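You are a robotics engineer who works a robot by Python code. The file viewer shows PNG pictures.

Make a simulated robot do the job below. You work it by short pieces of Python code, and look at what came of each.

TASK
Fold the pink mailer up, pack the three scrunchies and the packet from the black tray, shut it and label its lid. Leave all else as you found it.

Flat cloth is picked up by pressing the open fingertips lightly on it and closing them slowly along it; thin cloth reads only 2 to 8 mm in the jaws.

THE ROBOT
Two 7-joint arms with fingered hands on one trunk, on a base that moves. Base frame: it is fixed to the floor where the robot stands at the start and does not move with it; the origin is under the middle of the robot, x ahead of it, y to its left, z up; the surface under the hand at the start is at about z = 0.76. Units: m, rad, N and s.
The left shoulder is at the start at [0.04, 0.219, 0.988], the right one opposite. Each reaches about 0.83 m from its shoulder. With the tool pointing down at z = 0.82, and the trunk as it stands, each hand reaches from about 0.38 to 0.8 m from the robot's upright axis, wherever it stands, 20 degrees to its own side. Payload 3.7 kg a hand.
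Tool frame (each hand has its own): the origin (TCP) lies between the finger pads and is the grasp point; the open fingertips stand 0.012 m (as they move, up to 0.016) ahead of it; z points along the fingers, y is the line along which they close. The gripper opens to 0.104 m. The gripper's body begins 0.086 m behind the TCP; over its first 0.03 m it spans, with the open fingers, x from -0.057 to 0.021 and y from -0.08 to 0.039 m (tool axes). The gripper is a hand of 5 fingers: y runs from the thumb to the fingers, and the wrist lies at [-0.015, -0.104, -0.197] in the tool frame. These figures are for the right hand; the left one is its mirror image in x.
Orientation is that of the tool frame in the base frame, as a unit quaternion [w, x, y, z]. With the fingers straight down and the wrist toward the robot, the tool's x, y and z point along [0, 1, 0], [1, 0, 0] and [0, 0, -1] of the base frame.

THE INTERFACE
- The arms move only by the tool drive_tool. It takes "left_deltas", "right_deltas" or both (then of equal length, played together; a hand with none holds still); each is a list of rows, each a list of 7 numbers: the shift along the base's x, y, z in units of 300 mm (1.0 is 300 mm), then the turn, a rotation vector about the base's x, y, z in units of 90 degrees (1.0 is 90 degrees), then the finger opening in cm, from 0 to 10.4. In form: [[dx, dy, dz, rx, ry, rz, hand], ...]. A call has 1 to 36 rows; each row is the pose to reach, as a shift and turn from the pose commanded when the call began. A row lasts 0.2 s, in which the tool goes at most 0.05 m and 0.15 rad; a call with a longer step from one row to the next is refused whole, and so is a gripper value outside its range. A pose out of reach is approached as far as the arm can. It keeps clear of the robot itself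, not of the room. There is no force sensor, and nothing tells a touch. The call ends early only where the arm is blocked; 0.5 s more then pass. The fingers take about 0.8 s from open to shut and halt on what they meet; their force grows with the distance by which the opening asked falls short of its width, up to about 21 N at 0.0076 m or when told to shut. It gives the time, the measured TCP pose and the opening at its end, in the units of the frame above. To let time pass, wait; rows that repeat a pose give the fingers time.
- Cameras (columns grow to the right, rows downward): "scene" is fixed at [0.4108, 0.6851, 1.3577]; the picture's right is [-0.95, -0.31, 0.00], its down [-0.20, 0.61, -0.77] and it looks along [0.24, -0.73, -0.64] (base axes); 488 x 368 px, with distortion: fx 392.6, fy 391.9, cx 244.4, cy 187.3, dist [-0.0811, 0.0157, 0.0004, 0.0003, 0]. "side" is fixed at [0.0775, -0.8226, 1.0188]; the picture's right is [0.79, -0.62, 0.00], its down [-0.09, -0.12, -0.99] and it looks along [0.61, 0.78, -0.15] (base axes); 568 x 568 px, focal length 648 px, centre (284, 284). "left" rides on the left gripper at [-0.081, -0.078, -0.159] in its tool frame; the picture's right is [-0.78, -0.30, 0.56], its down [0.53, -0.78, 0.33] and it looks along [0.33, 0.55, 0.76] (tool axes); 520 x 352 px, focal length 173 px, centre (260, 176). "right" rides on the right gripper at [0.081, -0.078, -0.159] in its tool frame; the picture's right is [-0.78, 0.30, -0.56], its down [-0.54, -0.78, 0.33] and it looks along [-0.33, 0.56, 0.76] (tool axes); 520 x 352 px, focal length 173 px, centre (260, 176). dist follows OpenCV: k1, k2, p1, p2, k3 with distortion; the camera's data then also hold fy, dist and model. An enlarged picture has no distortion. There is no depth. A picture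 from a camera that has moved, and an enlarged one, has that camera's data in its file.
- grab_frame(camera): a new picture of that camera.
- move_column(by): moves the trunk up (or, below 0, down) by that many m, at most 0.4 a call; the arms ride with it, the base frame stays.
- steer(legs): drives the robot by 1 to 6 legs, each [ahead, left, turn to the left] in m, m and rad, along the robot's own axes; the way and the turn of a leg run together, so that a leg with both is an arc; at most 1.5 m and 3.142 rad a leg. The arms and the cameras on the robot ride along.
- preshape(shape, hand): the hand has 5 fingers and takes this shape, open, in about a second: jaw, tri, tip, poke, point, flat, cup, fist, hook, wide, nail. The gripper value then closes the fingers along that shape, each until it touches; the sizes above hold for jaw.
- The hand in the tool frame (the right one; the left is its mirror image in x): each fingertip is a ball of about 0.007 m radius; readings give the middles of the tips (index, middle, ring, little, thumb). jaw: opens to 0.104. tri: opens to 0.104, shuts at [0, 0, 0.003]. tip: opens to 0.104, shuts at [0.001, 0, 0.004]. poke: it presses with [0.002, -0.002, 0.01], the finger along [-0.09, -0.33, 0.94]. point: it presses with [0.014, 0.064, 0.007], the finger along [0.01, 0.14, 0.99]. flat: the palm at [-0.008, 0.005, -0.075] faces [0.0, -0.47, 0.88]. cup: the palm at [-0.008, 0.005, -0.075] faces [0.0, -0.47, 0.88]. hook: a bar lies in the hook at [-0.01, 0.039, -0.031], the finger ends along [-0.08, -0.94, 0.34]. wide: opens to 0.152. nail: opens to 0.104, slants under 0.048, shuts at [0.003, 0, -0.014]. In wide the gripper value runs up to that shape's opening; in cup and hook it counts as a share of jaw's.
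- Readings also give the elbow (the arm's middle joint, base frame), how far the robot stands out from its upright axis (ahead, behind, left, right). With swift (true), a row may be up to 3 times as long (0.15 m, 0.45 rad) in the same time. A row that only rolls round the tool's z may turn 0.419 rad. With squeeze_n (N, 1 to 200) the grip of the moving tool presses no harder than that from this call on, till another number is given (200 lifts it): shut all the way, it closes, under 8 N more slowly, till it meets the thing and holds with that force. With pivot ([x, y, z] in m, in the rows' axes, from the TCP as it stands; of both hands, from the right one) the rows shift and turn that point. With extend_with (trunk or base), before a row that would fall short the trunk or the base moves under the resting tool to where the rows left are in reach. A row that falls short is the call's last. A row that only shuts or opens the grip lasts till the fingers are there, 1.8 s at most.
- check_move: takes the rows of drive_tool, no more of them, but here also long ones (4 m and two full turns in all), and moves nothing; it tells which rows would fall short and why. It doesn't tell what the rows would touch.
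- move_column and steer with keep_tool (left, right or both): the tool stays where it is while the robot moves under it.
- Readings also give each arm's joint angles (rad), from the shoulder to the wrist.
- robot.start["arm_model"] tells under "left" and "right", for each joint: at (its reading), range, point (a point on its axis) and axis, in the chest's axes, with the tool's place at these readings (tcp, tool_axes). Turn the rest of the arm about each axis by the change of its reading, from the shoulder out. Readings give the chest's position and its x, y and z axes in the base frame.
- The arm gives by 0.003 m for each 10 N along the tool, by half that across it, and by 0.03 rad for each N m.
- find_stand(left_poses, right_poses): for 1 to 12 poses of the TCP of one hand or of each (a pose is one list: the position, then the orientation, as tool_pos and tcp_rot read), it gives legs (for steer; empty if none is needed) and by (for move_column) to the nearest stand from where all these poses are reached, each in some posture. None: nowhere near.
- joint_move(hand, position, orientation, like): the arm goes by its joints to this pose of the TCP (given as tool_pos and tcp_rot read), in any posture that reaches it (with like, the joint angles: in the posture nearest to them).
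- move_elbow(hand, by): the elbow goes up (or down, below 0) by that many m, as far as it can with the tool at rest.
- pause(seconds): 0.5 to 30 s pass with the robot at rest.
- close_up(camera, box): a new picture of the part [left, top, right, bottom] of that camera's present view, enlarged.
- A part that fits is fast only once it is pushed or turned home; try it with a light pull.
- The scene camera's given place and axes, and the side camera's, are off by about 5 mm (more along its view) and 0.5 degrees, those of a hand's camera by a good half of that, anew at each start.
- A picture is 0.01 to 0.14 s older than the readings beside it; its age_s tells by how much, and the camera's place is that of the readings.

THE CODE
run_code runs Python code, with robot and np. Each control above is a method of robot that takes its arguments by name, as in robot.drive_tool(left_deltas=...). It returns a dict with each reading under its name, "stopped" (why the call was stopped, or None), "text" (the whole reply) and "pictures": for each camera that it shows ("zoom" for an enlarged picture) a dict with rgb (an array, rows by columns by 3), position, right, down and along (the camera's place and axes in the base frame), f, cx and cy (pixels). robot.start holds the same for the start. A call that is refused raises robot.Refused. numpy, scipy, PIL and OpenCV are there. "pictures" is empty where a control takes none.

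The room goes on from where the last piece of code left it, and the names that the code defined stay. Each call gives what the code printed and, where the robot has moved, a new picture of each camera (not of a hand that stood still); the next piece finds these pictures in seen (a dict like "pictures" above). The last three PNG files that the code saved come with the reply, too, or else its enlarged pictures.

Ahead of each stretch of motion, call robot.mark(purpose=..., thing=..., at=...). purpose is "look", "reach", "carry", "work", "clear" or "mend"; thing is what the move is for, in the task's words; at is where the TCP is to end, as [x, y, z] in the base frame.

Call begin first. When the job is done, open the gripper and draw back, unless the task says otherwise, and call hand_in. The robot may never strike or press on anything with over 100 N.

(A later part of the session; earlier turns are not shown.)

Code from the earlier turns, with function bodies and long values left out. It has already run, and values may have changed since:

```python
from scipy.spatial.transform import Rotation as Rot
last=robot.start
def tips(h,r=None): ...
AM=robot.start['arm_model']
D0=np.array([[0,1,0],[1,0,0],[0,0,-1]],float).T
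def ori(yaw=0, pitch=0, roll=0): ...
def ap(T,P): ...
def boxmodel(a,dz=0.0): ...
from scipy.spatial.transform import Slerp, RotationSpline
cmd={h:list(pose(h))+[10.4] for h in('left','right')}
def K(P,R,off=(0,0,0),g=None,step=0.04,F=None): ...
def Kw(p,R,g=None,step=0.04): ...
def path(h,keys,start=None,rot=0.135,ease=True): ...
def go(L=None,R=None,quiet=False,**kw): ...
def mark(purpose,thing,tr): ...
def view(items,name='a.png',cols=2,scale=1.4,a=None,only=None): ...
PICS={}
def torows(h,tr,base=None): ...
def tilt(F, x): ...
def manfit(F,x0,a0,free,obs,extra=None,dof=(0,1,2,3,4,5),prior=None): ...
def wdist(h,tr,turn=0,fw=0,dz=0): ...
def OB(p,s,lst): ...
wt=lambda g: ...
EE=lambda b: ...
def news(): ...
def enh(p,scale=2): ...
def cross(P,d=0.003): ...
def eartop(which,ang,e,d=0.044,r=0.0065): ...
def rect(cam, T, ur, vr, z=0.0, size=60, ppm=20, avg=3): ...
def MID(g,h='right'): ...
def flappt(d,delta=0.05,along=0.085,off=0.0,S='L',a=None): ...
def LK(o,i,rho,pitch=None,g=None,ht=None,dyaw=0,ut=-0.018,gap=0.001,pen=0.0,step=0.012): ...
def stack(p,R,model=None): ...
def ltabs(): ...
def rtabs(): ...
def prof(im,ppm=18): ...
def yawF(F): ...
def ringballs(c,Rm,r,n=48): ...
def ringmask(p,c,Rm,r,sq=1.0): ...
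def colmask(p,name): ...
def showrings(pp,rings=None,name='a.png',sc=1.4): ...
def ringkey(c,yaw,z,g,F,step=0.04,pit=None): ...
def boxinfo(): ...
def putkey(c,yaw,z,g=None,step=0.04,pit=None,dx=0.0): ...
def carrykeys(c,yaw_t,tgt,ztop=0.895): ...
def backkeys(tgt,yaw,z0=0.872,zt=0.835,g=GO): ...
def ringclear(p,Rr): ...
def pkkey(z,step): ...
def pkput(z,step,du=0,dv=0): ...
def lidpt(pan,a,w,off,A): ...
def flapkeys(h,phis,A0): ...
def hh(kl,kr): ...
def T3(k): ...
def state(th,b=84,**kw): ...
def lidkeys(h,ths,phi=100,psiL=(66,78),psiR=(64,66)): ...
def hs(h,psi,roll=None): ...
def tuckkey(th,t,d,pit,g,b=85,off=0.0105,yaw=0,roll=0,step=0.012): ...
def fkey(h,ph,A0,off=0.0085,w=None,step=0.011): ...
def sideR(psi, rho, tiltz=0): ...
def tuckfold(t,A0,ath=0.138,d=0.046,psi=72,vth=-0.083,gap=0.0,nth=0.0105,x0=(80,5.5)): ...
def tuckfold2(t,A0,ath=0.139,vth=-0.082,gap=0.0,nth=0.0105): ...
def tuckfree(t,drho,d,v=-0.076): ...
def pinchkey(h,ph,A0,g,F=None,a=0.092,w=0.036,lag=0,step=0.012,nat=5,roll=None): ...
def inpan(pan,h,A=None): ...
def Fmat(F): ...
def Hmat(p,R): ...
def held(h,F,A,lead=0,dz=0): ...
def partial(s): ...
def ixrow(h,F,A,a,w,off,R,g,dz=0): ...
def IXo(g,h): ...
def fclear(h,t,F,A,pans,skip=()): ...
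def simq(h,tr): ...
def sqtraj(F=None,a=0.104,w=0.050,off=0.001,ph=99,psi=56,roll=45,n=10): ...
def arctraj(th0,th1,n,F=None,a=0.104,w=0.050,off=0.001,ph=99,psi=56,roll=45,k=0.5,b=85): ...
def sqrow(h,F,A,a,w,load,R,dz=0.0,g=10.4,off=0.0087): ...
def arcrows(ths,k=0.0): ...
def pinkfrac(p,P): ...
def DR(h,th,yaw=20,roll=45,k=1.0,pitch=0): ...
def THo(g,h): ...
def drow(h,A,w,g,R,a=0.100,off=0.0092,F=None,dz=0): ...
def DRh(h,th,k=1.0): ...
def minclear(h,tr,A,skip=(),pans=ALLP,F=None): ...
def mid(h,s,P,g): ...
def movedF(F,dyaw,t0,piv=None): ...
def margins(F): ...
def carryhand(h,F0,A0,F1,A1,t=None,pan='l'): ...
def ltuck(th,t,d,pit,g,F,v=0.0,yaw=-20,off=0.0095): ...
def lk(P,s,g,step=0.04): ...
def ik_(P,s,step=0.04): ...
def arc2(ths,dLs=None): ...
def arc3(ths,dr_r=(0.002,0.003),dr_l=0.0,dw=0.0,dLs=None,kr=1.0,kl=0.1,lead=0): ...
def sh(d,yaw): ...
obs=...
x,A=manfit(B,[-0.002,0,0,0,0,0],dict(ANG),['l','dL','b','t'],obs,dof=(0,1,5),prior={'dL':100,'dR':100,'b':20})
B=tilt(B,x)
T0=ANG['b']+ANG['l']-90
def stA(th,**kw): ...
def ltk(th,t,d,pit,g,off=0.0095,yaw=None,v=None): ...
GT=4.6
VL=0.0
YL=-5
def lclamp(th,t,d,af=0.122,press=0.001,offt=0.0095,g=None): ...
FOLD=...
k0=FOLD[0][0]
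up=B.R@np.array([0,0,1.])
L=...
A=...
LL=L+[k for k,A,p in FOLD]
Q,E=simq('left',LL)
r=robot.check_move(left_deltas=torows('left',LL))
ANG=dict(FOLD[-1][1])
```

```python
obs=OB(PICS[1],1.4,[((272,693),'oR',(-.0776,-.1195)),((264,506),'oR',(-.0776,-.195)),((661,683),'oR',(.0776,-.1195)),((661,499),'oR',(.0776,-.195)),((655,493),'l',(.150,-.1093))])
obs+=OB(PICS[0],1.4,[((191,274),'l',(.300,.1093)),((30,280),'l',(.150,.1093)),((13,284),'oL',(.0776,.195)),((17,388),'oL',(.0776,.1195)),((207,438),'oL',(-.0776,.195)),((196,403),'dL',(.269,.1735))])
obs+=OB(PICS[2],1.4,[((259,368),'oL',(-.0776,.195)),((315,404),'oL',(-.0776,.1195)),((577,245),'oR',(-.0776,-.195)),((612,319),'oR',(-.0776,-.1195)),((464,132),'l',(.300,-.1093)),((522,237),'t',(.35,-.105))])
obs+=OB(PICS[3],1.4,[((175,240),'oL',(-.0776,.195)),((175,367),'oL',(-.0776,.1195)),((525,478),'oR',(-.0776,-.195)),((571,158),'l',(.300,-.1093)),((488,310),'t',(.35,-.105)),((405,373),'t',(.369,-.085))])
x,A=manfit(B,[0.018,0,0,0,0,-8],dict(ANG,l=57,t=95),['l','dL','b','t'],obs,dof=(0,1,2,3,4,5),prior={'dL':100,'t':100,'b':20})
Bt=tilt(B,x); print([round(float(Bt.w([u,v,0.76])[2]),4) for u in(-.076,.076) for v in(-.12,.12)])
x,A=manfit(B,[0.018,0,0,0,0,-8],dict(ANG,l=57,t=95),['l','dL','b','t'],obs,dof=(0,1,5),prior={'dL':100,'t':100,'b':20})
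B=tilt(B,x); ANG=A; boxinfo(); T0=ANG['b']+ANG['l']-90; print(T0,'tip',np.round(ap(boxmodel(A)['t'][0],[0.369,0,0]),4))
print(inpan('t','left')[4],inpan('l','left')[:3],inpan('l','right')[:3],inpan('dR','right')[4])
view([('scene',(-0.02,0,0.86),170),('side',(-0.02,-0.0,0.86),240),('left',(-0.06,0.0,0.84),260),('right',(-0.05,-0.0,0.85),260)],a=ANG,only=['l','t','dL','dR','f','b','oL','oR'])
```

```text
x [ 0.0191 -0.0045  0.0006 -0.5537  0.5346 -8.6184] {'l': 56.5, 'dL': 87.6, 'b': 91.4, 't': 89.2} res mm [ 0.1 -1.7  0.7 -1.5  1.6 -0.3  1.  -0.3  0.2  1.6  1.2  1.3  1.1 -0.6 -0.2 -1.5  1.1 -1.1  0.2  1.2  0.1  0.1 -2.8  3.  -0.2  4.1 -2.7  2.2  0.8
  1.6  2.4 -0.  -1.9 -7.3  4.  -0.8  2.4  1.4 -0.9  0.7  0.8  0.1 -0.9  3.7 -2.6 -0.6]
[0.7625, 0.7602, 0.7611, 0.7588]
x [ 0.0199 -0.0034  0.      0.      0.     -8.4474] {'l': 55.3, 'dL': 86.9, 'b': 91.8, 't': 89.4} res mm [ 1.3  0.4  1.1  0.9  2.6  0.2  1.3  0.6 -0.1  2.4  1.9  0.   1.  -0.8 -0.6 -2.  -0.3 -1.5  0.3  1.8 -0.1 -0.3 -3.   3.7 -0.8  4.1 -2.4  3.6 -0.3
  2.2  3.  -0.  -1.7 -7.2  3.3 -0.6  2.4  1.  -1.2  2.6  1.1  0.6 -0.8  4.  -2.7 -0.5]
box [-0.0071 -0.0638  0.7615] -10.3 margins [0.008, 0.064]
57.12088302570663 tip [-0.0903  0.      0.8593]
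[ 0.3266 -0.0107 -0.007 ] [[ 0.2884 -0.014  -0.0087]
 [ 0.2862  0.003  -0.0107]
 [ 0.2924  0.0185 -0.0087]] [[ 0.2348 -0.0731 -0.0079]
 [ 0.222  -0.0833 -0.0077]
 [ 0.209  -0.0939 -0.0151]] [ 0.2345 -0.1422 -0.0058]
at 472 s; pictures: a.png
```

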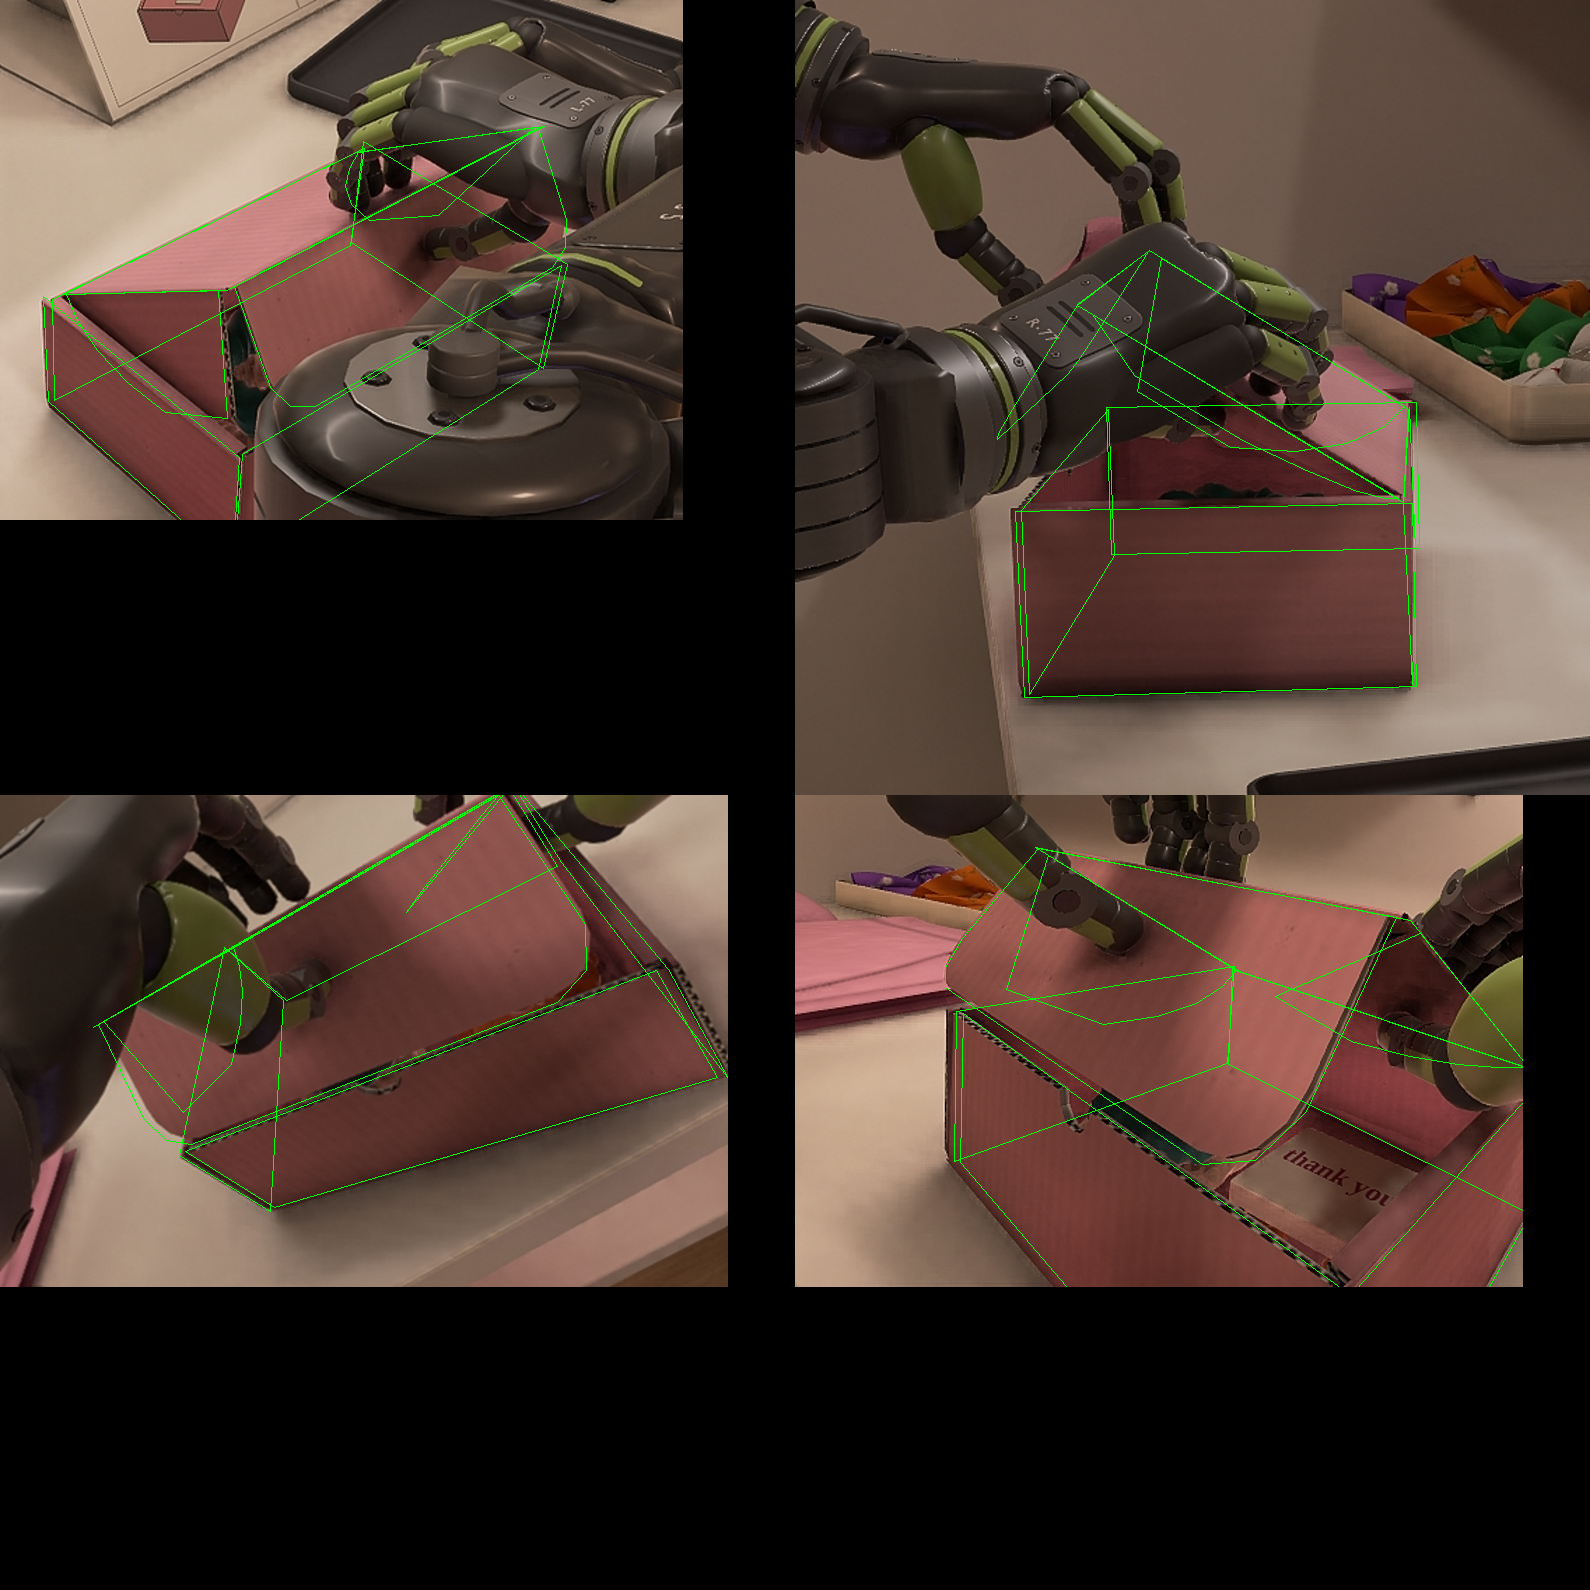

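```python
def lclamp(th,t,d,af=0.118,press=0.0,offt=0.0095,v=-0.025,yaw=0,F=None):
    A=stA(th,t=t); M=boxmodel(A)
    Pt=ap(M['t'][0],[0.300+d,v,-offt]); Pf=ap(M['l'][0],[0.150+af,v,-(0.0087-press)])
    dv=Pf-Pt; pit=np.degrees(np.arctan2(dv[2],dv[0])); D=np.hypot(dv[0],dv[2])
    g_=float((D/np.cos(np.radians(yaw))-0.0075-0.0072)*100)
    return T3(K(Pt,ori(yaw,pit,0),THo(g_,'left'),g=g_,F=F)),A,pit
print(np.round(Rot.from_matrix(B.R.T@cmd['left'][1]@D0.T).as_euler('ZYX',degrees=True),1),np.round(Rot.from_matrix(B.R.T@cmd['right'][1]@D0.T).as_euler('ZYX',degrees=True),1))
ST1=[lclamp(56.5,78,0.029,0.138,-0.001,0.008,-0.012,3),lclamp(55,66,0.034,0.136,-0.003,0.011,-0.014,2.5),lclamp(53.5,60,0.043,0.128,-0.005,0.015,-0.019,1.5),lclamp(53.5,60,0.051,0.119,-0.003,0.016,-0.024,0.5),lclamp(55.5,60,0.052,0.118,0.0005,0.013)]
prev=cmd['left']
for k,A,p in ST1:
    print(round(k[2],2),round(p),round(float(Rot.from_matrix(k[1]@prev[1].T).magnitude()),3),round(float(np.linalg.norm(k[0]-prev[0])),4),hh(k,cmd['right'])); prev=k
A1=ST1[-1][1]
def stoprow(gap,v=-0.03,z=0.822,yaw=62,roll=28,g=10.4,F=None,pitch=0):
    return T3(K((0.083+gap,v,z),ori(yaw,pitch,roll),IXo(g,'right'),g=g,F=F))
S0=stoprow(0); print(fclear('right',S0,B,A1,['b','l','oR'],('ix',)),np.round(B.l(S0[0]+S0[1]@THo(10.4,'right')),3),hh(ST1[-1][0],S0))
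p0,R0,g0=cmd['right']; Sp=stoprow(0.016,v=-0.04,z=0.826)
slr=Slerp([0,1],Rot.from_matrix([R0,Sp[1]]))
Rr=[[p0+B.R@np.array([-0.003,-0.004,0.002]),R0,2.6],[p0+B.R@np.array([-0.012,-0.022,0.006]),R0,3.8],[p0+B.R@np.array([-0.018,-0.048,0.011]),slr(0.04).as_matrix(),4.6]]
Rr+=path('right',[Kw(B.w((-0.005,-0.165,0.897)),slr(0.2).as_matrix(),g=6),Kw(B.w((0.060,-0.150,0.885)),slr(0.65).as_matrix(),g=9),Kw(B.w((0.085,-0.115,0.852)),slr(0.95).as_matrix(),g=10.4),Kw(*Sp[:2],g=10.4,step=0.025)],start=Rr[-1],ease=False)
A2=dict(A1,dR=90)
print(len(Rr),minclear('right',Rr,A2,pans=['oR','iR','f','t','l','b']))
print([hh(ST1[-1][0],t)[0] for t in Rr])
Q,E=simq('right',Rr); print(np.round(Q[:,5],2),np.round(Q[:,4],2),np.round(Q[-1],2),round(E,4),wdist('right',Rr[-1:]))
FO=[lclamp(55.5,t,0.05)[0] for t in(60,75,90,105,116)]+[lclamp(th,116,0.047)[0] for th in(61,67)]
Q,E=simq('left',[k for k,_,_ in ST1]+FO); print(np.round(Q[4],2),np.round(Q[-1],2),round(E,4),[round(k[2],2) for k in FO],lclamp(67,116,0.047)[2],fclear('left',FO[-1],B,stA(67,t=116),['f','t','l']))
```

```text
[  3.4 -29.6   0. ] [ 12.9 -48.6  45.6]
3.0 21 0.149 0.0064 (63, 'ix2', 'ix2')
3.92 10 0.189 0.0069 (60, 'ix2', 'ix2')
5.66 1 0.162 0.0065 (51, 'ix', 'ix2')
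7.04 -2 0.061 0.0073 (40, 'ix2', 'ix2')
6.89 0 0.032 0.0087 (38, 'ix2', 'ix2')
{'b': (2.5, 'ix2'), 'l': (4.7, 'ix2'), 'oR': (7.3, 'th2')} [ 0.033 -0.137  0.82 ] (101, 'palm', 'cam')
12 [('l', 6.3, 'mid'), ('l', 10.4, 'mid'), ('l', 16.0, 'ix'), ('l', 40.5, 'ix'), ('l', 47.8, 'ix'), ('l', 50.0, 'ix'), ('l', 51.7, 'ix'), ('oR', 52.1, 'mid'), ('l', 49.4, 'ix'), ('l', 38.8, 'ix'), ('l', 27.0, 'ix'), ('b', 16.6, 'ix')]
[39, 50, 72, 99, 105, 106, 107, 111, 116, 123, 126, 117]
[-0.35 -0.34 -0.3  -0.21 -0.12 -0.02  0.11  0.25  0.4   0.56  0.67  0.67] [-0.81 -0.83 -0.78 -0.61 -0.39 -0.09  0.07  0.06  0.04  0.01 -0.03 -0.07] [ 1.79  0.56 -2.41  1.22 -0.07  0.67  2.3 ] 0.0 [0.523]
[ 1.66  0.38 -1.64  1.94  1.03 -1.3   1.29] [ 1.22  0.47 -1.89  2.16 -0.46 -1.4   1.76] 0.0 [6.58, 6.21, 5.72, 5.11, 4.6, 4.39, 4.39] 47.11255994465073 {'f': (3.0, 'th'), 't': (-1.1, 'th'), 'l': (-2.6, 'mid')}
at 472 s; pictures: none, as the robot has not moved
```

```python
print(np.round(AM['right']['range'],2).tolist())
def rpath(yaw=55,roll=35,v=-0.04,pitch=0):
    Sp=stoprow(0.016,v=v-0.008,z=0.826,yaw=yaw,roll=roll,pitch=pitch)
    Rr=[[p0+B.R@np.array([-0.003,-0.004,0.002]),R0,2.6],[p0+B.R@np.array([-0.012,-0.022,0.007]),B.R@ori(12.9,45,45),3.8],[p0+B.R@np.array([-0.016,-0.048,0.014]),B.R@ori(12.9,38,44),4.6]]
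    Rr+=path('right',[Kw(B.w((0.0,-0.165,0.902)),B.R@ori(14,20,41),g=6),Kw(B.w((0.055,-0.155,0.888)),B.R@ori(30,5,roll+2),g=9),Kw(B.w((0.080,-0.122,0.853)),B.R@ori(yaw-6,pitch,roll),g=10.4),Kw(*Sp[:2],g=10.4,step=0.025)],start=Rr[-1],ease=False)
    return Rr
for yaw,roll,v in((55,35,-0.04),(62,28,-0.03),(50,40,-0.045),(60,20,-0.033)):
    Rr=rpath(yaw,roll,v); S0=stoprow(0,v=v,yaw=yaw,roll=roll)
    Q,E=simq('right',Rr+[S0]); print(yaw,roll,len(Rr),'q6',np.round(Q[:,5],2),'q5',np.round(Q[:,4],2),np.round(Q[-1],2),round(E,4),wdist('right',Rr[-1:]))
    print('   ',fclear('right',S0,B,A1,['b','l','oR'],('ix',)),min(c[1] for c in minclear('right',Rr[2:],A2,pans=['oR','iR','f','t','l','b'])))
    r=robot.check_move(right_deltas=torows('right',Rr+[S0])); print('   ',r['text'].split('\n')[0])
```

```text
[[-1.15, 2.97], [-0.4, 2.57], [-2.57, 2.57], [0.03, 2.51], [-2.86, 2.86], [-2.01, 2.01], [-3.0, 3.0]]
55 35 13 q6 [-0.35 -0.43 -0.5  -0.53 -0.53 -0.49 -0.45 -0.5  -0.61 -0.73 -0.85 -0.92 -0.95 -0.91] q5 [-0.81 -0.69 -0.46 -0.2   0.09  0.44  0.93  1.37  1.65  1.82  1.91  1.95  1.95  1.92] [ 1.11  0.77 -1.23  1.35  1.92 -0.91 -0.1 ] 0.0 [0.515]
    {'b': (3.0, 'ix2'), 'l': (5.4, 'ix2'), 'oR': (10.9, 'th')} 16.7
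    every row is in reach
62 28 14 q6 [-0.35 -0.43 -0.5  -0.53 -0.53 -0.51 -0.53 -0.62 -0.71 -0.76 -0.85 -0.96 -1.02 -1.04 -1.  ] q5 [-0.81 -0.69 -0.46 -0.2   0.11  0.47  0.88  1.21  1.43  1.62  1.75  1.83  1.86  1.87  1.83] [ 1.14  0.7  -1.21  1.29  1.83 -1.   -0.19] 0.0 [0.524]
    {'b': (2.5, 'ix2'), 'l': (4.7, 'ix2'), 'oR': (7.3, 'th2')} 15.3
    every row is in reach
50 40 12 q6 [-0.35 -0.43 -0.5  -0.53 -0.53 -0.46 -0.39 -0.44 -0.59 -0.75 -0.83 -0.86 -0.82] q5 [-0.81 -0.69 -0.46 -0.19  0.12  0.5   1.06  1.61  1.88  1.99  2.02  2.03  1.99] [ 1.09  0.81 -1.26  1.39  1.99 -0.82 -0.05] 0.0 [0.507]
    {'b': (3.3, 'ix2'), 'l': (5.8, 'ix2'), 'oR': (9.8, 'th')} 16.7
    every row is in reach
60 20 14 q6 [-0.35 -0.43 -0.5  -0.53 -0.53 -0.54 -0.6  -0.71 -0.84 -0.85 -0.88 -0.93 -0.97 -0.97 -0.94] q5 [-0.81 -0.69 -0.46 -0.19  0.12  0.45  0.78  1.02  1.16  1.33  1.48  1.59  1.65  1.66  1.62] [ 1.15  0.74 -1.23  1.45  1.62 -0.94 -0.02] 0.0 [0.497]
    {'b': (1.7, 'ix2'), 'l': (3.6, 'ix2'), 'oR': (8.2, 'th2')} 16.2
    every row is in reach
at 472 s; pictures: scene, side
```

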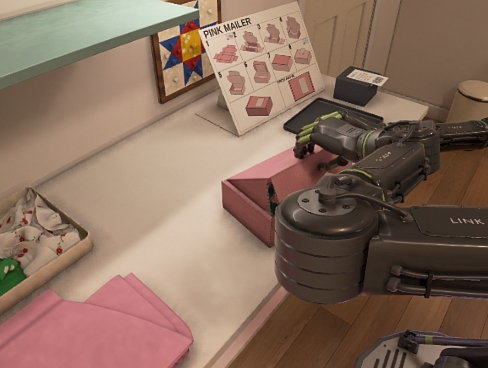

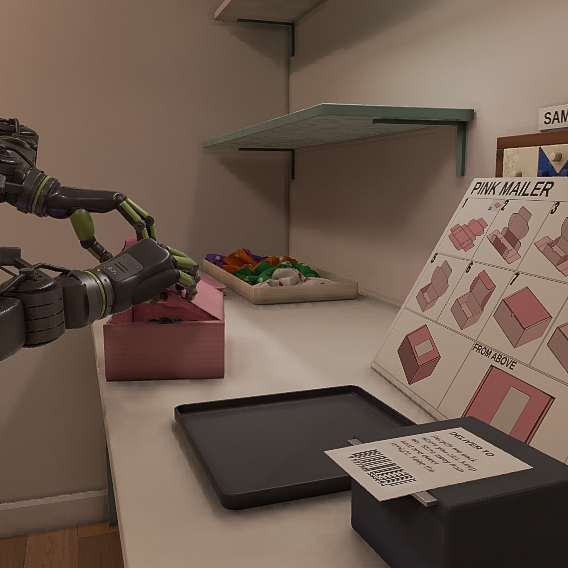

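```python
VP=-0.030
ST1=[lclamp(56,76,0.031,0.137,-0.005,0.009,-0.012,3),lclamp(54,62,0.040,0.131,-0.006,0.014,-0.020,2),lclamp(53.5,60,0.050,0.120,-0.003,0.016,VP+0.001,0.5),lclamp(55.5,60,0.051,0.118,0.0,0.013,VP,0)]
L=path('left',[Kw(k[0],k[1],g=k[2],step=0.008) for k,A,p in ST1],ease=False)
L[-1][2]=L[-2][2]
print([round(t[2],2) for t in L],[hh(t,cmd['right'])[0] for t in L])
mark('mend','front tuck of the pink mailer lid',L)
ok=go(L=L); ANG=dict(ST1[-1][1])
print(last['right_fingertips'],last['left_fingertips'])
print(inpan('t','left')[4],inpan('l','left')[:3],inpan('l','right')[:2])
view([('scene',(-0.02,0,0.86),170),('side',(-0.02,-0.0,0.86),240),('left',(-0.04,-0.02,0.86),400),('right',(-0.03,-0.0,0.86),330)],a=ANG,only=['l','t','dL','dR','f','b','oL','oR'])
```

```text
[3.61, 4.17, 4.86, 5.84, 6.86, 6.86] [63, 59, 55, 46, 37, 34]
  >> left joints allow a turn about the tool's z of: [3.491, -2.269]
left tcp [-0.0614 -0.0326  0.9122] err mm [-1.5 -2.6 -0.1] rot [ 0.002 -0.001  0.   ] w 0.0688 q [ 1.65  0.35 -1.62  1.95  1.02 -1.32  1.31] elb [-0.29  0.25  1.12]
right tcp [ 0.0018 -0.0808  0.8794] err mm [-1.1  0.2 -0.1] rot [-0.001  0.003  0.001] w 0.0125 q [ 0.17  0.78 -0.66  2.1  -0.82 -0.36  2.  ] elb [-0.25 -0.53  0.87]
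[[0.0061, 0.0117, 0.0042], [-0.0113, 0.0131, 0.003], [-0.0281, 0.0204, 0.0], [-0.043, 0.0102, -0.0122], [0.0011, -0.0128, 0.0028]] [[-0.0057, 0.0411, 0.0039], [0.0109, 0.0427, 0.0042], [0.0282, 0.0419, -0.0001], [0.0416, 0.0423, -0.0119], [0.0001, -0.0417, 0.0041]]
[ 0.3532 -0.0325 -0.0121] [[ 0.2686 -0.0383 -0.0065]
 [ 0.2671 -0.0217 -0.0072]
 [ 0.2702 -0.0044 -0.0103]] [[ 0.2356 -0.0722 -0.0062]
 [ 0.2217 -0.0827 -0.0077]]
at 474 s; pictures: scene, left, side, a.png
```

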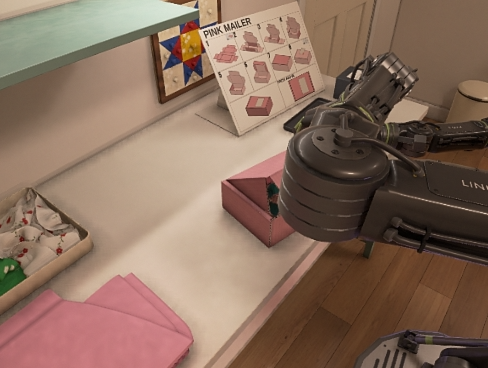

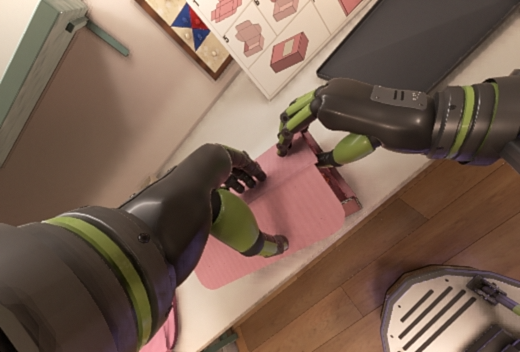

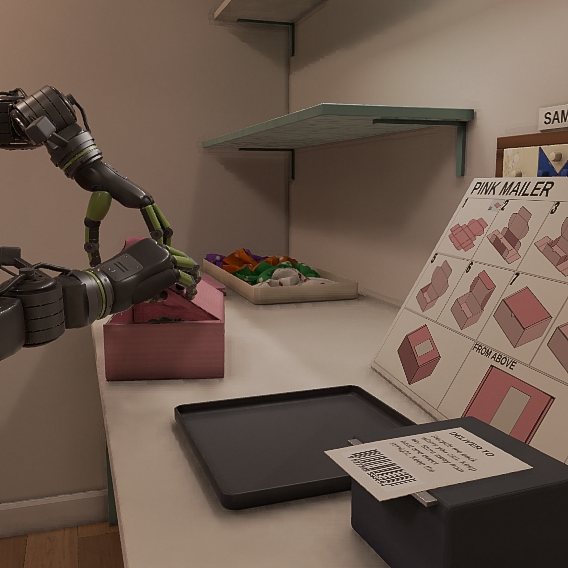

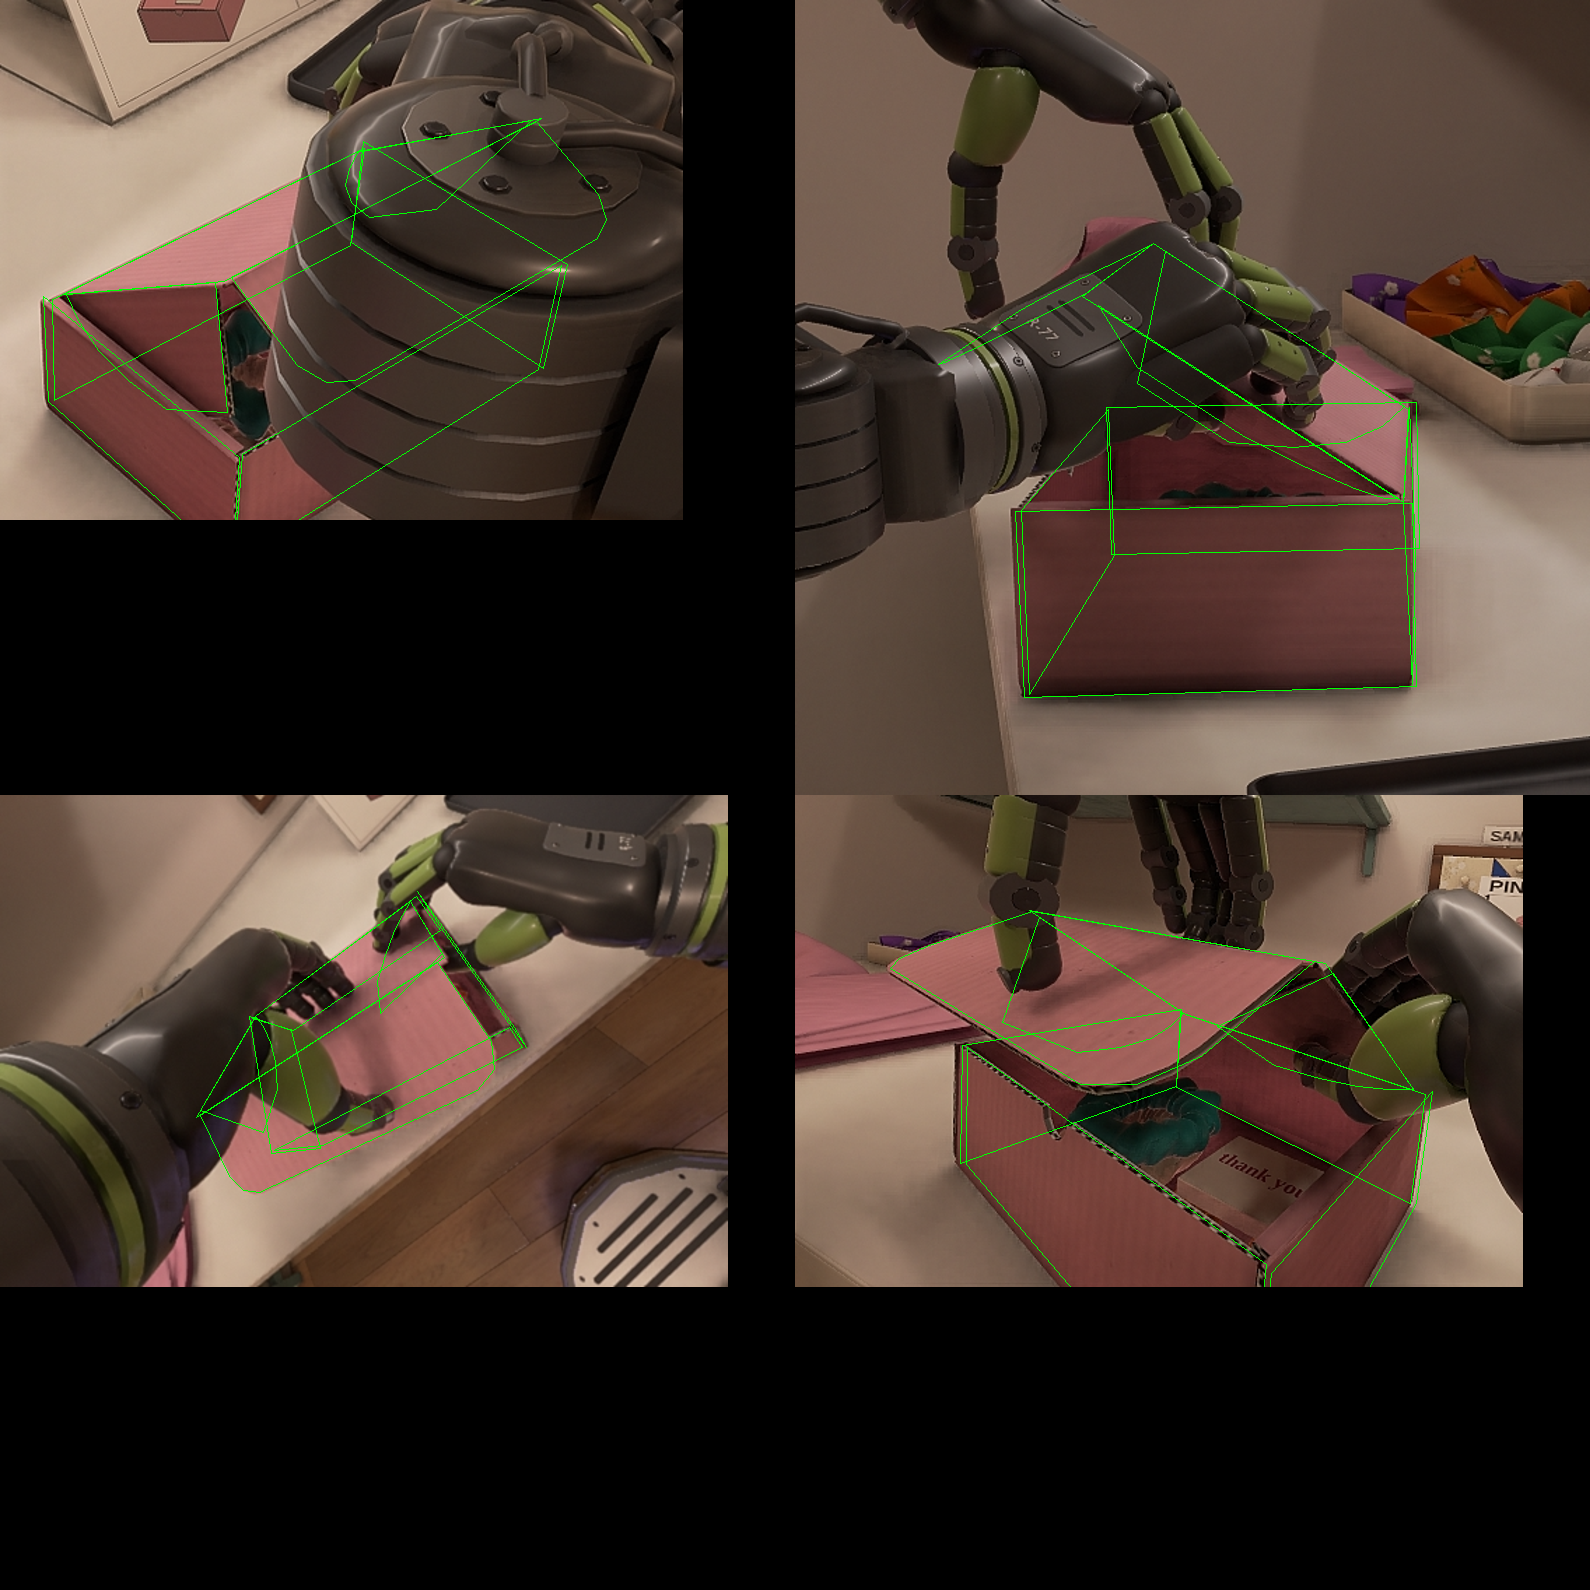

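```python
p0,R0,g0=cmd['right']
SY,SR,SV=58,28,-0.036
Rr=rpath(SY,SR,SV)
A2=dict(ANG,dR=90)
print(minclear('right',Rr,A2,pans=['oR','iR','f','t','l','b']),[hh(cmd['left'],t)[0] for t in Rr])
mark('reach','back wall of the pink mailer',Rr)
ok=go(R=Rr,squeeze_n=200); ANG=A2
print(last['right_fingertips'],last['left_fingertips'])
print(inpan('t','left')[4],inpan('l','left')[:3],B.l(tips('right')))
view([('scene',(-0.02,0,0.86),170),('side',(0.0,-0.05,0.85),260),('left',(-0.02,-0.04,0.86),330),('right',(0.02,-0.03,0.85),400)],a=ANG,only=['l','t','dL','dR','f','b','oL','oR'])
```

```text
[('l', 6.3, 'mid'), ('l', 10.3, 'mid'), ('l', 19.1, 'ix'), ('l', 34.4, 'ix'), ('l', 46.7, 'ix'), ('l', 52.6, 'ix'), ('l', 54.5, 'ix'), ('oR', 50.3, 'mid'), ('oR', 44.8, 'mid'), ('oR', 43.3, 'mid'), ('l', 36.5, 'ix'), ('l', 27.5, 'ix'), ('b', 16.6, 'ix')] [35, 46, 69, 87, 94, 95, 100, 108, 119, 129, 129, 125, 108]
  >> right joints allow a turn about the tool's z of: [2.618, -1.047]
left tcp [-0.0609 -0.0327  0.9122] err mm [-1.  -2.7 -0.1] rot [ 0.002 -0.001  0.   ] w 0.0691 q [ 1.66  0.35 -1.62  1.95  1.02 -1.32  1.31] elb [-0.29  0.25  1.12]
right tcp [ 0.0726 -0.0966  0.8248] err mm [-1.3  0.4 -1.3] rot [-0.     0.    -0.001] w 0.0978 q [ 1.12  0.74 -1.17  1.34  1.79 -0.98 -0.12] elb [-0.1  -0.46  1.  ]
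[[0.006, 0.0546, 0.0033], [-0.0106, 0.059, 0.0039], [-0.0281, 0.0587, -0.0008], [-0.0438, 0.0557, -0.0186], [-0.0003, -0.0589, 0.0023]] [[-0.0065, 0.0418, 0.0041], [0.0121, 0.0417, 0.005], [0.0282, 0.0419, -0.0001], [0.0433, 0.0425, -0.0118], [0.0001, -0.0417, 0.0041]]
[ 0.3527 -0.0326 -0.0119] [[ 0.2674 -0.0392 -0.007 ]
 [ 0.267  -0.0206 -0.0062]
 [ 0.2697 -0.0045 -0.0106]] [[ 0.0958 -0.0467  0.8247]
 [ 0.1103 -0.0506  0.8164]
 [ 0.1251 -0.0602  0.8123]
 [ 0.1424 -0.0745  0.8206]
 [ 0.0407 -0.1461  0.8226]]
at 479 s; pictures: scene, right, side, a.png
```

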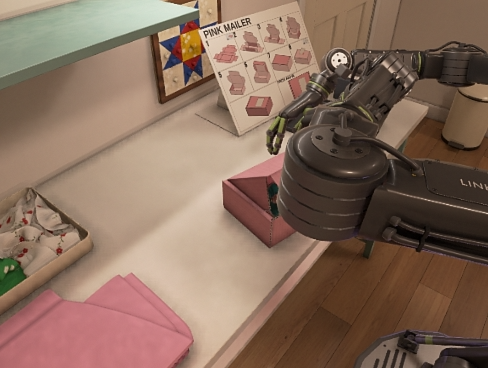

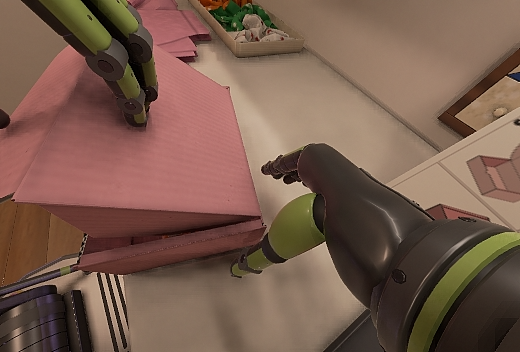

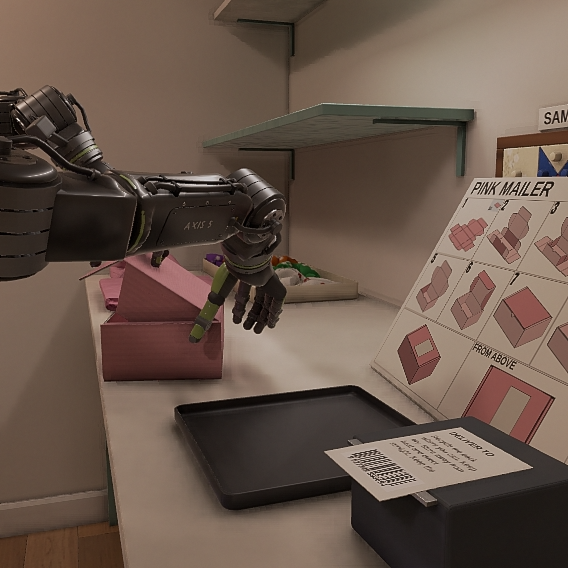

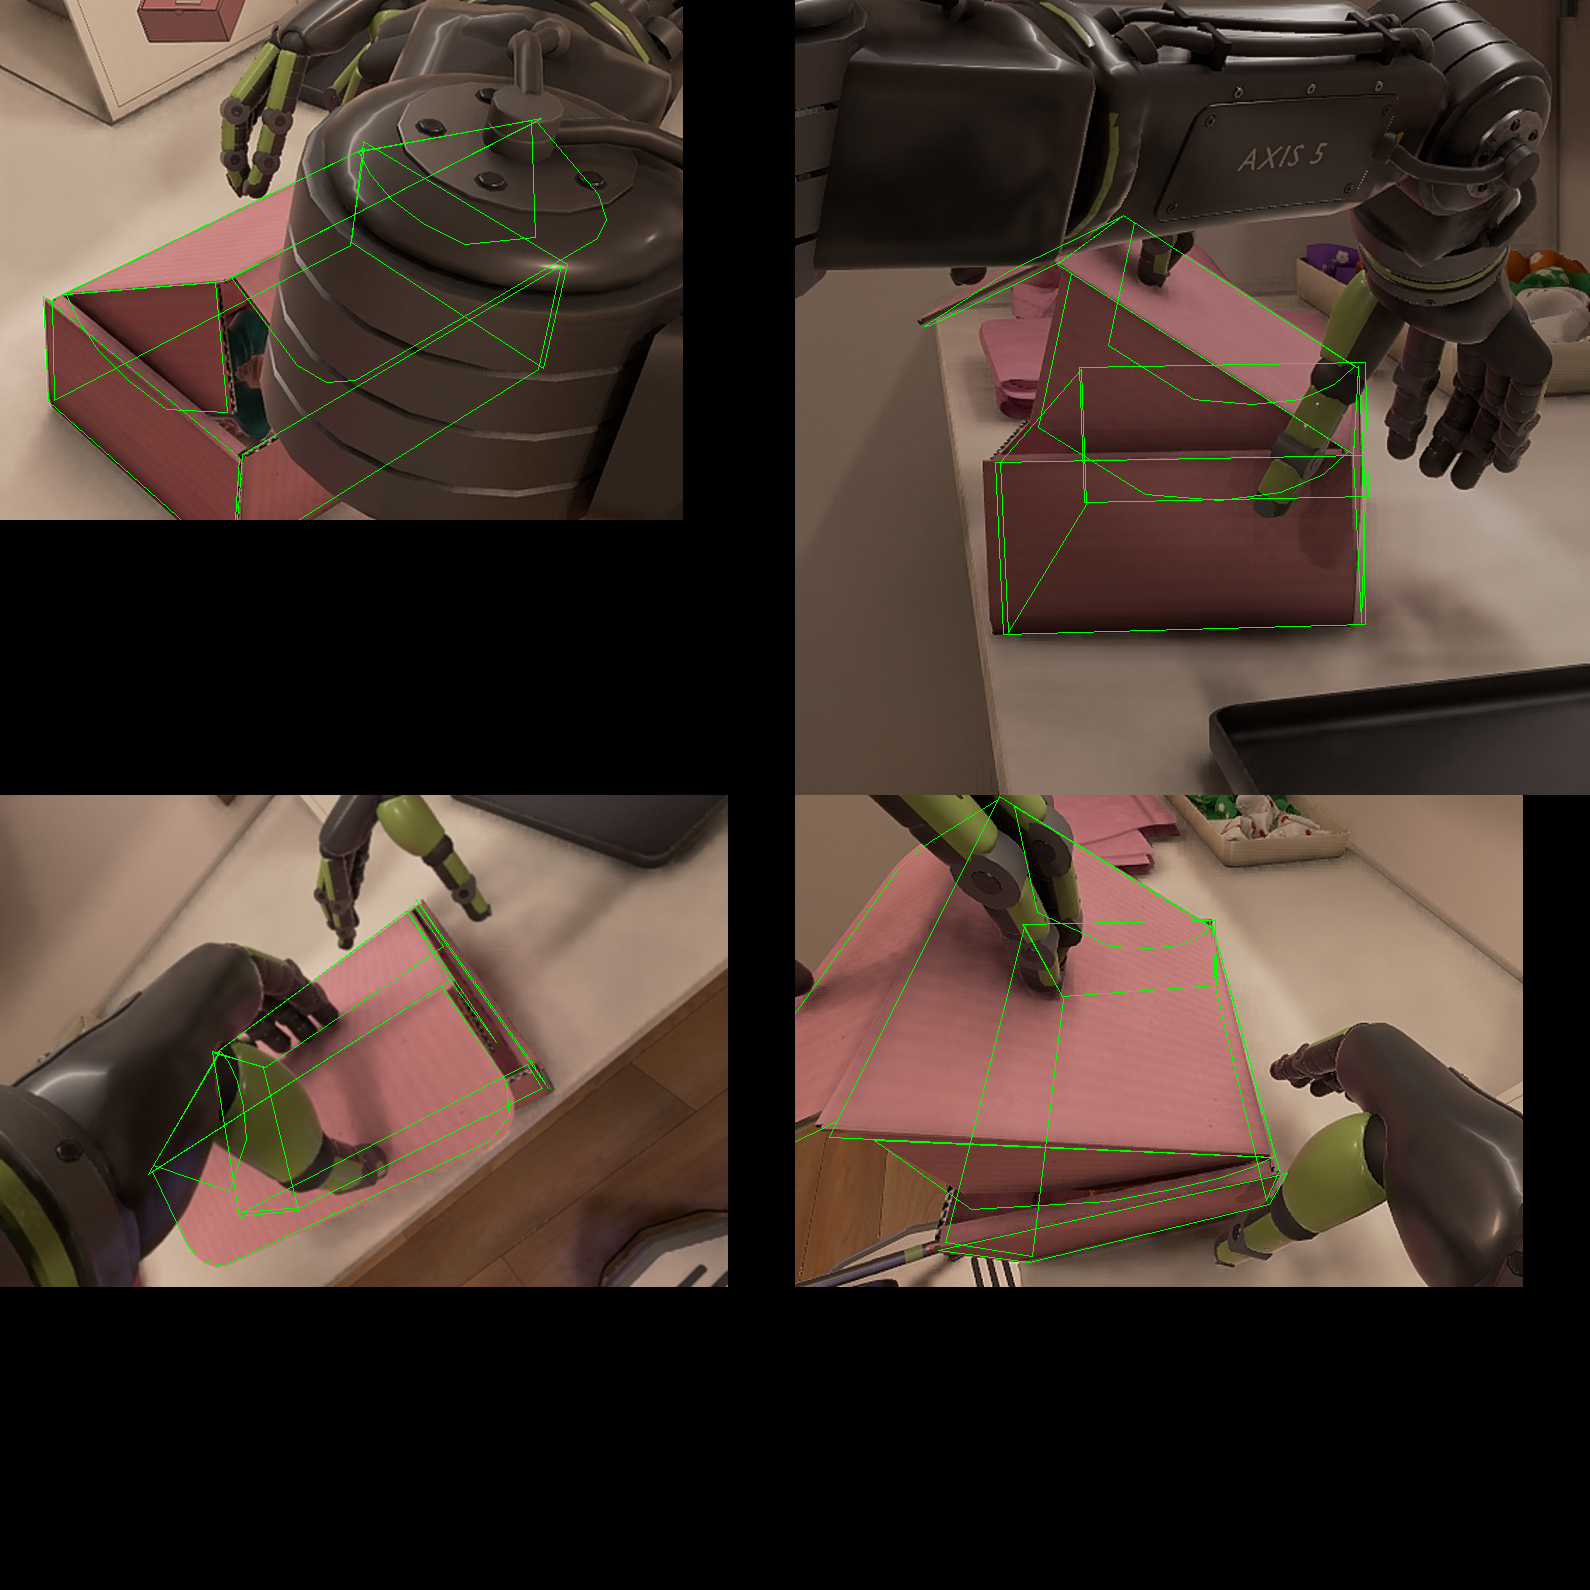

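```python
obs=OB(PICS[1],1.4,[((199,634),'oR',(-.0776,-.1195)),((191,461),'oR',(-.0776,-.195)),((560,624),'oR',(.0776,-.1195)),((127,321),'t',(.369,-.085))])
obs+=OB(PICS[0],1.4,[((218,282),'l',(.300,.1093)),((66,295),'l',(.150,.1093)),((48,300),'oL',(.0776,.195)),((52,402),'oL',(.0776,.1195)),((243,456),'oL',(-.0776,.195))])
obs+=OB(PICS[2],1.4,[((421,107),'oR',(.0776,-.195)),((553,292),'oR',(-.0776,-.195))])
obs+=OB(PICS[3],1.4,[((24,332),'l',(.300,-.1093)),((474,360),'l',(.150,-.1093)),((417,128),'l',(.150,.1093)),((142,452),'oR',(-.0776,-.195))])
x,A=manfit(B,[-0.002,0,0,0,0,0],dict(ANG),['l','b','t'],obs,dof=(0,1,5),prior={'t':10,'b':1})
B=tilt(B,x); ANG=dict(A,dR=94); boxinfo(); T0=ANG['b']+ANG['l']-90; print(T0,inpan('t','left')[4],inpan('l','left')[:3])
Rr=[stoprow(0.009,v=SV-0.003,yaw=SY,roll=SR,z=0.824),stoprow(0.0035,v=SV,yaw=SY,roll=SR,z=0.823)]
FOLD=[]
for t,d,sb in((60,0.052,0),(68,0.052,0),(78,0.0515,0.0005),(89,0.051,0.001),(99,0.0505,0.0015),(108,0.050,0.002),(114,0.050,0.0025)):
    FOLD.append(lclamp(T0,t,d,0.117,0.0,0.0085,VP,0,F=tilt(B,[sb,0,0,0,0,0])))
L=[list(cmd['left'])]+[k for k,_,_ in FOLD]
L[1][2]=L[0][2]
print([round(t[2],2) for t in L],[round(p) for _,_,p in FOLD],[round(float(Rot.from_matrix(b_[1]@a_[1].T).magnitude()),3) for a_,b_ in zip(L,L[1:])],np.round(1000*(L[1][0]-L[0][0])@B.R,1))
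```

```text
x [-0.0042  0.0009  0.      0.      0.     -0.5889] {'l': 54.7, 'b': 90.0, 't': 60.5} res mm [-1.1 -0.2 -1.2  0.6 -1.   0.5 -0.4  0.2  1.5 -1.3 -0.8  0.2 -0.5 -0.5 -0.4  1.3 -0.9  3.3 -2.2  0.8 -9.1 -7.4 -1.1  0.9  0.7  2.   0.4  5.  -5.4
  1.1]
box [-0.011  -0.0622  0.7615] -10.8 margins [0.003, 0.061]
54.69703970408676 [ 0.3526 -0.0346 -0.0095] [[ 0.2656 -0.0403 -0.0067]
 [ 0.2654 -0.0217 -0.0058]
 [ 0.2683 -0.0056 -0.01  ]]
[6.86, 6.86, 6.61, 6.27, 5.84, 5.39, 4.95, 4.66] [1, 6, 12, 19, 25, 31, 35] [0.035, 0.087, 0.106, 0.118, 0.109, 0.099, 0.071] [-0.3  1.5 -0.6]
at 479 s; pictures: none, as the robot has not moved
```

```python
Rr=[stoprow(0.011,v=SV-0.003,yaw=SY,roll=SR,z=0.825),stoprow(0.006,v=SV,yaw=SY,roll=SR,z=0.824)]
L=[list(cmd['left'])]+[k for k,_,_ in FOLD[1:]]
for t,g_ in zip(L[1:],(6.54,6.2,5.82,5.4,5.0,4.66)): t[2]=g_
L=[list(cmd['left'])]+L
mark('work','front tuck of the pink mailer lid',L)
ok=go(L=L,R=Rr); ANG=dict(FOLD[-1][1]); B=tilt(B,[0.0025,0,0,0,0,0])
print(last['right_fingertips'],last['left_fingertips'])
print(inpan('t','left')[4],inpan('l','left')[:3],B.l(tips('right'))[0])
view([('scene',(-0.02,0.03,0.86),150),('side',(-0.02,-0.05,0.85),260),('left',(-0.06,-0.02,0.85),330),('right',(-0.0,-0.03,0.85),460)],a=ANG,only=['l','t','dL','dR','f','b','oL','oR'])
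```

```text
>> left joints allow a turn about the tool's z of: [3.316, -0.873]
  >> right joints allow a turn about the tool's z of: [2.618, -1.047]
left tcp [-0.0387 -0.0327  0.894 ] err mm [-0.3 -2.7 -0.6] rot [ 0.     0.001 -0.008] w 0.0445 q [ 1.46  0.43 -1.83  2.2   0.01 -1.37  1.7 ] elb [-0.3   0.26  1.06]
right tcp [ 0.0637 -0.0901  0.824 ] err mm [-0.3 -1.1 -0.1] rot [0.003 0.003 0.006] w 0.0988 q [ 1.14  0.77 -1.22  1.41  1.78 -0.94 -0.05] elb [-0.08 -0.47  1.  ]
[[0.0046, 0.0601, 0.0016], [-0.0106, 0.059, 0.0039], [-0.0281, 0.0587, -0.0008], [-0.043, 0.0571, -0.0187], [-0.0003, -0.0589, 0.0023]] [[-0.0059, 0.0305, 0.0042], [0.0113, 0.0305, 0.0032], [0.0271, 0.0285, 0.0003], [0.0433, 0.028, -0.0118], [0.0003, -0.03, 0.0026]]
[ 0.3502 -0.0322 -0.0081] [[ 0.2653 -0.0388 -0.0074]
 [ 0.2661 -0.0216 -0.0078]
 [ 0.2695 -0.0058 -0.0069]] [ 0.0886 -0.0364  0.8248]
at 481 s; pictures: scene, right, left, side, a.png
```

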